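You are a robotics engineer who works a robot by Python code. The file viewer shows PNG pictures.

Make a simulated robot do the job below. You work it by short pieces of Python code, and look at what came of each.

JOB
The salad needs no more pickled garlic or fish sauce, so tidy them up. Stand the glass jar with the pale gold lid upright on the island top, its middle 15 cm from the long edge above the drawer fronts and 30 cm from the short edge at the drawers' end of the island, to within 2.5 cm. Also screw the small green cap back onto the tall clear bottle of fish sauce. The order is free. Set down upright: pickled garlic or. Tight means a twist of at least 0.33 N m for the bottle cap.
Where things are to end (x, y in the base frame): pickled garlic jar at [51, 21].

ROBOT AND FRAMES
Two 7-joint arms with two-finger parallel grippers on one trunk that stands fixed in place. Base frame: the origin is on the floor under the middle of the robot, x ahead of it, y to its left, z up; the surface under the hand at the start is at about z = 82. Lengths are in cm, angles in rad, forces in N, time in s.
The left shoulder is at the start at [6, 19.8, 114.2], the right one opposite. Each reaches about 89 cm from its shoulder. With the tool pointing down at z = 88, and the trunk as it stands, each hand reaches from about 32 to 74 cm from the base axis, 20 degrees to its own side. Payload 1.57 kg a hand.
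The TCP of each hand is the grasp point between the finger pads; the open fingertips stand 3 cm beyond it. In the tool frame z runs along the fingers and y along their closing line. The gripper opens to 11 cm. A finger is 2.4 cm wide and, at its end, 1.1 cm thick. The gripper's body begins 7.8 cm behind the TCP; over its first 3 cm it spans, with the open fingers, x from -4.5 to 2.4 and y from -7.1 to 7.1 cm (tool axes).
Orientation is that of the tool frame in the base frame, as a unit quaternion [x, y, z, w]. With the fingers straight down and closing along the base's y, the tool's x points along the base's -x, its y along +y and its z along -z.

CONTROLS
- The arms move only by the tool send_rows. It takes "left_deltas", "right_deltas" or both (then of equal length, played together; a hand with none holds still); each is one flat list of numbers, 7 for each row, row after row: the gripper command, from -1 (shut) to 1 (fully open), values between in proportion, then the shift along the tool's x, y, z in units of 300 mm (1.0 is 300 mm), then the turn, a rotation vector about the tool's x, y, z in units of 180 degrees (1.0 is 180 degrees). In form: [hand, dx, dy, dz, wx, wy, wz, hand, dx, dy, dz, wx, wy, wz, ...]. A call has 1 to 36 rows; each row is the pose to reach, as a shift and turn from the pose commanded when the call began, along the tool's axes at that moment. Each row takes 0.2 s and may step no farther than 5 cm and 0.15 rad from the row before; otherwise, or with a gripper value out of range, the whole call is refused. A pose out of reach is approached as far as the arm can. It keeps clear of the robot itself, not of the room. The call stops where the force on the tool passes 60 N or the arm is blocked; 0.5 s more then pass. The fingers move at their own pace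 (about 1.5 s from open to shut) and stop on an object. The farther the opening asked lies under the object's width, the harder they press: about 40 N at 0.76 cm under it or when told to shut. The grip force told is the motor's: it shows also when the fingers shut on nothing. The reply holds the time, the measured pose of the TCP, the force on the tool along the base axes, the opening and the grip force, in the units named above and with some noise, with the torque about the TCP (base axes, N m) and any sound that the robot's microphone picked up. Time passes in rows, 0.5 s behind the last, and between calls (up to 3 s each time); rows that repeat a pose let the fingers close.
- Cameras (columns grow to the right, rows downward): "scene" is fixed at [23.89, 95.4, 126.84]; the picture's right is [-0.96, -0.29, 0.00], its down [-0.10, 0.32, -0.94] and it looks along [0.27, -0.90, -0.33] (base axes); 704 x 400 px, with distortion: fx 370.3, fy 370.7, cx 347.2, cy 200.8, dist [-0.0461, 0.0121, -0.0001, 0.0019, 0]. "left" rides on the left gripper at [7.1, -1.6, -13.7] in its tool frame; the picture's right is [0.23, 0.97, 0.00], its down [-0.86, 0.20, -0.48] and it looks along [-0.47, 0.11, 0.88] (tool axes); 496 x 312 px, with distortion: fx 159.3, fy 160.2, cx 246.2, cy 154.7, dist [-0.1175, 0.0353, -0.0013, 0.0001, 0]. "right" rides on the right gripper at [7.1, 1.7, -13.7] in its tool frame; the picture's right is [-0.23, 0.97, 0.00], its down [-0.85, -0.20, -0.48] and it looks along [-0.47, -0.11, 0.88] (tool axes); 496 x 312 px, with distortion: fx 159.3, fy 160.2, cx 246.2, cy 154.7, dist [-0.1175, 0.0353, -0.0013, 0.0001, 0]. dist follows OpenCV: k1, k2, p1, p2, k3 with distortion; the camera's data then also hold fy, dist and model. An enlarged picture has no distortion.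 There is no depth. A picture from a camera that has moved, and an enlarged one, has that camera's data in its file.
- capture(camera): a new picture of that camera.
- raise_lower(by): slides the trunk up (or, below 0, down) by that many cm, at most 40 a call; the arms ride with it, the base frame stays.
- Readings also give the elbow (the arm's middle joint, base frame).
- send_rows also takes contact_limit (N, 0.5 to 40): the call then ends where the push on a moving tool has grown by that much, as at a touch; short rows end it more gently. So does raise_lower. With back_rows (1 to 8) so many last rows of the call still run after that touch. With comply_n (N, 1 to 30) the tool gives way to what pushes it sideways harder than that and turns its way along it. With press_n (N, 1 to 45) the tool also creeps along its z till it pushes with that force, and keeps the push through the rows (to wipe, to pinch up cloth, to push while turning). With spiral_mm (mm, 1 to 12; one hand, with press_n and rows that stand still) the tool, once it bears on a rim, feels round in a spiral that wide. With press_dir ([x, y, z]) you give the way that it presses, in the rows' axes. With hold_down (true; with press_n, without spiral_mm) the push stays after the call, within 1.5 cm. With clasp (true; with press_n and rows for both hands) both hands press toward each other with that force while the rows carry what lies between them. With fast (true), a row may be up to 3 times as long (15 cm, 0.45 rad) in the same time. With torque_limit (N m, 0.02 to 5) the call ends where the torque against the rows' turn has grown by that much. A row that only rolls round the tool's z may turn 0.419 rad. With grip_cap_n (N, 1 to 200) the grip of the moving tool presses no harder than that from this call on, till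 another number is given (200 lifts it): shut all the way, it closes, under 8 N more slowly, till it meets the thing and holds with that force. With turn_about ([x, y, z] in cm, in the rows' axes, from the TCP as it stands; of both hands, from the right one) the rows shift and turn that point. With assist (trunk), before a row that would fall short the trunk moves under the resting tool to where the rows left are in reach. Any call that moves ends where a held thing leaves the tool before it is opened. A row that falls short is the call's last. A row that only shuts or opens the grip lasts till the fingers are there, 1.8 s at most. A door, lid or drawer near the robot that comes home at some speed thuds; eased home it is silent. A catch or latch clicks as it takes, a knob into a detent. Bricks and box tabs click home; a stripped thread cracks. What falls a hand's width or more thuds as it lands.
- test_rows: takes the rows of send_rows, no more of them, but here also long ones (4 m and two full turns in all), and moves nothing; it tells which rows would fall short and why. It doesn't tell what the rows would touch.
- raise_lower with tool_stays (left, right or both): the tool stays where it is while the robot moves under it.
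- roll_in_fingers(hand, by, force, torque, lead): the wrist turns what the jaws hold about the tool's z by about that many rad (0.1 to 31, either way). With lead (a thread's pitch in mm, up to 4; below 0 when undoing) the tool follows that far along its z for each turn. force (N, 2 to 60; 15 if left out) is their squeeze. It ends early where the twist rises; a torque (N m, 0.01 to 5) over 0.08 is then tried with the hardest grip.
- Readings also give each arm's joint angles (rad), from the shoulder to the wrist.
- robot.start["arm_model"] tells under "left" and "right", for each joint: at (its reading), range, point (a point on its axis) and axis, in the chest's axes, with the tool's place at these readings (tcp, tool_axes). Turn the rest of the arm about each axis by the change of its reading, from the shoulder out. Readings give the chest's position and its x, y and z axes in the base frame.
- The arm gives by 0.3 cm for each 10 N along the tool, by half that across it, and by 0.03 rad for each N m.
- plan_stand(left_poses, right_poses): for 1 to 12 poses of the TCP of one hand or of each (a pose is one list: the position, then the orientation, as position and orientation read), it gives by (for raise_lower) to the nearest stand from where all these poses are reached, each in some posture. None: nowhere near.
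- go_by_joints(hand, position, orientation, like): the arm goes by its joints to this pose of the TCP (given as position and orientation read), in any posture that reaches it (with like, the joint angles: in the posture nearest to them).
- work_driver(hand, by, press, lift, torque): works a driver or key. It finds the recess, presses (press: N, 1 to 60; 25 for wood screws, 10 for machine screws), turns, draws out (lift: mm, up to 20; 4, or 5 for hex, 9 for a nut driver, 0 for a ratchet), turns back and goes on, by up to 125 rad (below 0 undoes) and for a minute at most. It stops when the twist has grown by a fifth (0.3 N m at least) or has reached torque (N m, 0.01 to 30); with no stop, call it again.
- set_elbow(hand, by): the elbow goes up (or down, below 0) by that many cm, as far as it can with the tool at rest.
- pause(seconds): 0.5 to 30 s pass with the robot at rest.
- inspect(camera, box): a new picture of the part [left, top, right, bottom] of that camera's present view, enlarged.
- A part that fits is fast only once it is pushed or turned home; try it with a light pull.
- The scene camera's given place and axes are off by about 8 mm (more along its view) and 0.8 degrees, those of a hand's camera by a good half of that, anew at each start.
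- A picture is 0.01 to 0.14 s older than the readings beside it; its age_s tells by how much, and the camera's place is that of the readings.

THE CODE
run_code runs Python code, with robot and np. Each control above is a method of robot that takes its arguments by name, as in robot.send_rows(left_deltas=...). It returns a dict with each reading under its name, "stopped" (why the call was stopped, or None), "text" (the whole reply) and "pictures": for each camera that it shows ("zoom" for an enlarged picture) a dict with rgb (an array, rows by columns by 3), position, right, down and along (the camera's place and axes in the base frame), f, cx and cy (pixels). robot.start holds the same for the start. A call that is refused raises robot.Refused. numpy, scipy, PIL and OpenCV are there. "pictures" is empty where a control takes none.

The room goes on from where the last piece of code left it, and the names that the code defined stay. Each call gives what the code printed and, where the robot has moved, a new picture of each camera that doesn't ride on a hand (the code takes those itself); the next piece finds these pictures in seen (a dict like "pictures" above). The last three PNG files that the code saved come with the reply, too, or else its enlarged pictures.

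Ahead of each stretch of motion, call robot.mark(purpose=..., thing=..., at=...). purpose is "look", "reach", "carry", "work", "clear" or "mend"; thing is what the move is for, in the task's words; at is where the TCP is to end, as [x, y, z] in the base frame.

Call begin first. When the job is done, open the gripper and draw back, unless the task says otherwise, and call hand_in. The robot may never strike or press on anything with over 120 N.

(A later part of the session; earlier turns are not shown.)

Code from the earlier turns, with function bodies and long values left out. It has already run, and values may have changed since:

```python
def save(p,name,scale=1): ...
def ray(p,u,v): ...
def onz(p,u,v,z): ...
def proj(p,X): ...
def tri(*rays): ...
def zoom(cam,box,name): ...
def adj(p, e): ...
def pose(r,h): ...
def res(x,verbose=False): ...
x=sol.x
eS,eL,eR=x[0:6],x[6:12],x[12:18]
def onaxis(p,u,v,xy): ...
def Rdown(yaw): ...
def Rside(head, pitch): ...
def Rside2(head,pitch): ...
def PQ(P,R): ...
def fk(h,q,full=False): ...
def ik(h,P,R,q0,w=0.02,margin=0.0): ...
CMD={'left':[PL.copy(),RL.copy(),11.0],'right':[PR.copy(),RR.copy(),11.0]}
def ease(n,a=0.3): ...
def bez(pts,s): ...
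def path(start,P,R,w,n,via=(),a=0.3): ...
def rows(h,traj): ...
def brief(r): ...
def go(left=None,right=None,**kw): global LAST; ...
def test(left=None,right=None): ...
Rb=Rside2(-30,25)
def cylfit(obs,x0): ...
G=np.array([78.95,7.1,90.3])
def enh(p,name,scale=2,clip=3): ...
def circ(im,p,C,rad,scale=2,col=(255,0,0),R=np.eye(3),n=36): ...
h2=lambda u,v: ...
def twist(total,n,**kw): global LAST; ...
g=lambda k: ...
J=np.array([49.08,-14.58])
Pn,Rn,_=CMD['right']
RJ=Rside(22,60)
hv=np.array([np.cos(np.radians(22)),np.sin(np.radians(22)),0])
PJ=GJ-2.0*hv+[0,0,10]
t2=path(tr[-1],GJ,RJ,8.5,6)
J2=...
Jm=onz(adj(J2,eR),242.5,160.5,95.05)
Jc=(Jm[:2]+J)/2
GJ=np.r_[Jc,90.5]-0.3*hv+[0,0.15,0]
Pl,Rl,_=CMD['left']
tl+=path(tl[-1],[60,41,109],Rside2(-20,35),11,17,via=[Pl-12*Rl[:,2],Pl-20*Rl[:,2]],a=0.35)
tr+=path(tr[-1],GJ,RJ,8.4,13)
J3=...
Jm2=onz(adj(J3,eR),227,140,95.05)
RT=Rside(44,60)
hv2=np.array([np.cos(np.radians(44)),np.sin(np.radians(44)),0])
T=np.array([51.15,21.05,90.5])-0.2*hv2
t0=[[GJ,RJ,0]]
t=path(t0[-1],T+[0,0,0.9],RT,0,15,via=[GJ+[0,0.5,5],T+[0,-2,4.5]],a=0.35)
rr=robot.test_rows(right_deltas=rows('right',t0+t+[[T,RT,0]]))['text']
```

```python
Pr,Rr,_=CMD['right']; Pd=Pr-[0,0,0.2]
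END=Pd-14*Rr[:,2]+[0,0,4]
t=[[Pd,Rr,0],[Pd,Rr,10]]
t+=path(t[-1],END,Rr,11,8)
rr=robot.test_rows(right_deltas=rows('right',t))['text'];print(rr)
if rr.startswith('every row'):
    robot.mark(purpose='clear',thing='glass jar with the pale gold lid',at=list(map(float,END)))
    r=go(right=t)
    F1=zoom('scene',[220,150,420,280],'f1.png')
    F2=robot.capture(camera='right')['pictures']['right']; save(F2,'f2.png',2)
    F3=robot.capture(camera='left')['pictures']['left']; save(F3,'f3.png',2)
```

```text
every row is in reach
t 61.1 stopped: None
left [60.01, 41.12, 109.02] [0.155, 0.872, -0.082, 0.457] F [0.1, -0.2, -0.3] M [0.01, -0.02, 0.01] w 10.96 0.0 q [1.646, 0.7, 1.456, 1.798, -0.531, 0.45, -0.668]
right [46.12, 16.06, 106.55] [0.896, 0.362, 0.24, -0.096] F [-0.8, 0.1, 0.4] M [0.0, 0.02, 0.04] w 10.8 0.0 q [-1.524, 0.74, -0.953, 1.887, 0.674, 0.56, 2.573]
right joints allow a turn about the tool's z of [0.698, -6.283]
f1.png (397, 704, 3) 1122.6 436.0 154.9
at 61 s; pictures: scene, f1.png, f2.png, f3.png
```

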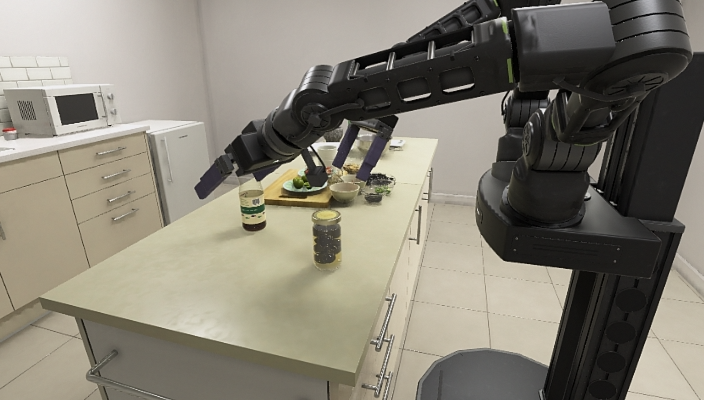

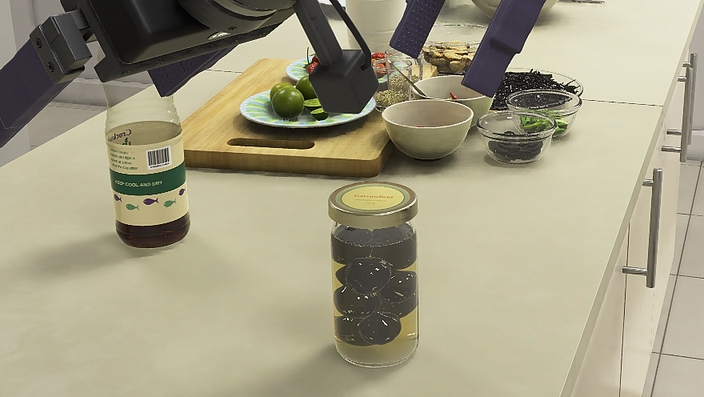

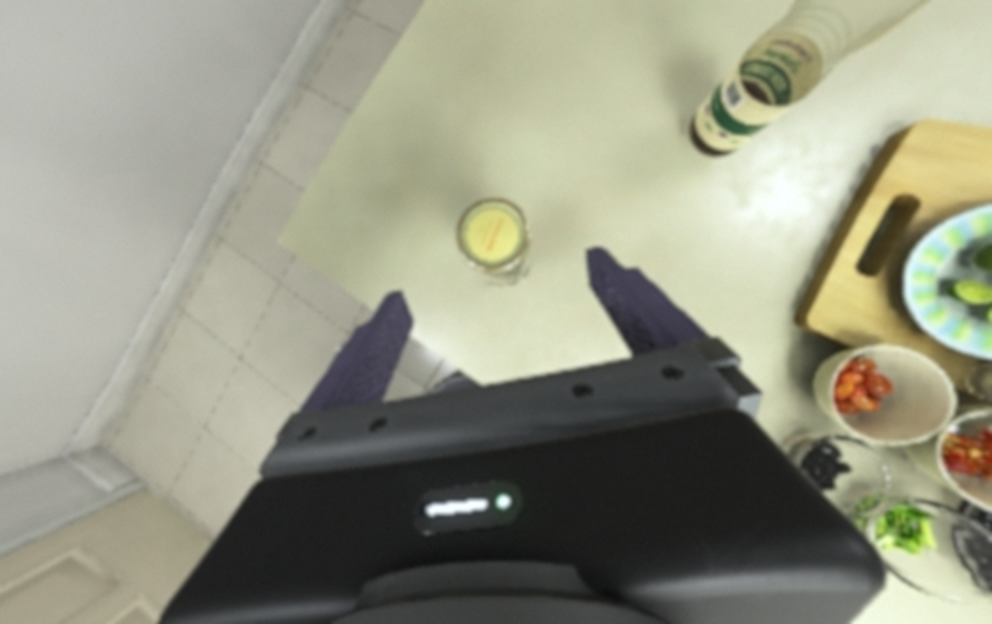

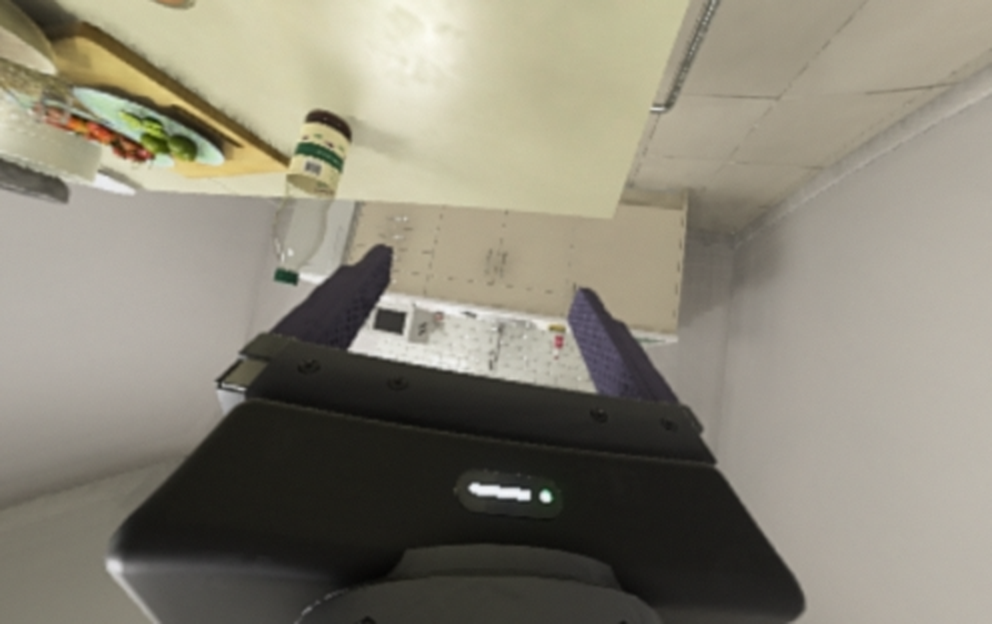

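```python
X,e=tri(ray(adj(F1,eS),373,198),ray(adj(F2,eR),246,116));print(X,e,'from long edge',X[0]-x[19],'from short edge',x[20]-X[1])
print('corner by right cam',onz(adj(F2,eR),139,120.5,82.2))
F4=zoom('left',[125,110,170,150],'f4.png')
```

```text
[51.085 20.998 95.085] [0.006543779947194762, 0.0065437799472117955] from long edge 14.91866665371088 from short edge 29.983416169013235
corner by right cam [36.268 50.73  82.2  ]
f4.png (312, 496, 3) 1162.1 1008.0 346.2
at 61 s; pictures: f4.png
```

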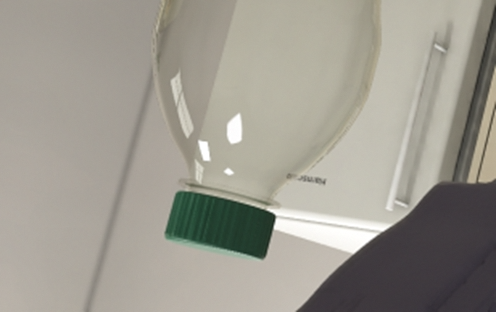

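Request:
hand_in()

```text
Handed in.
```

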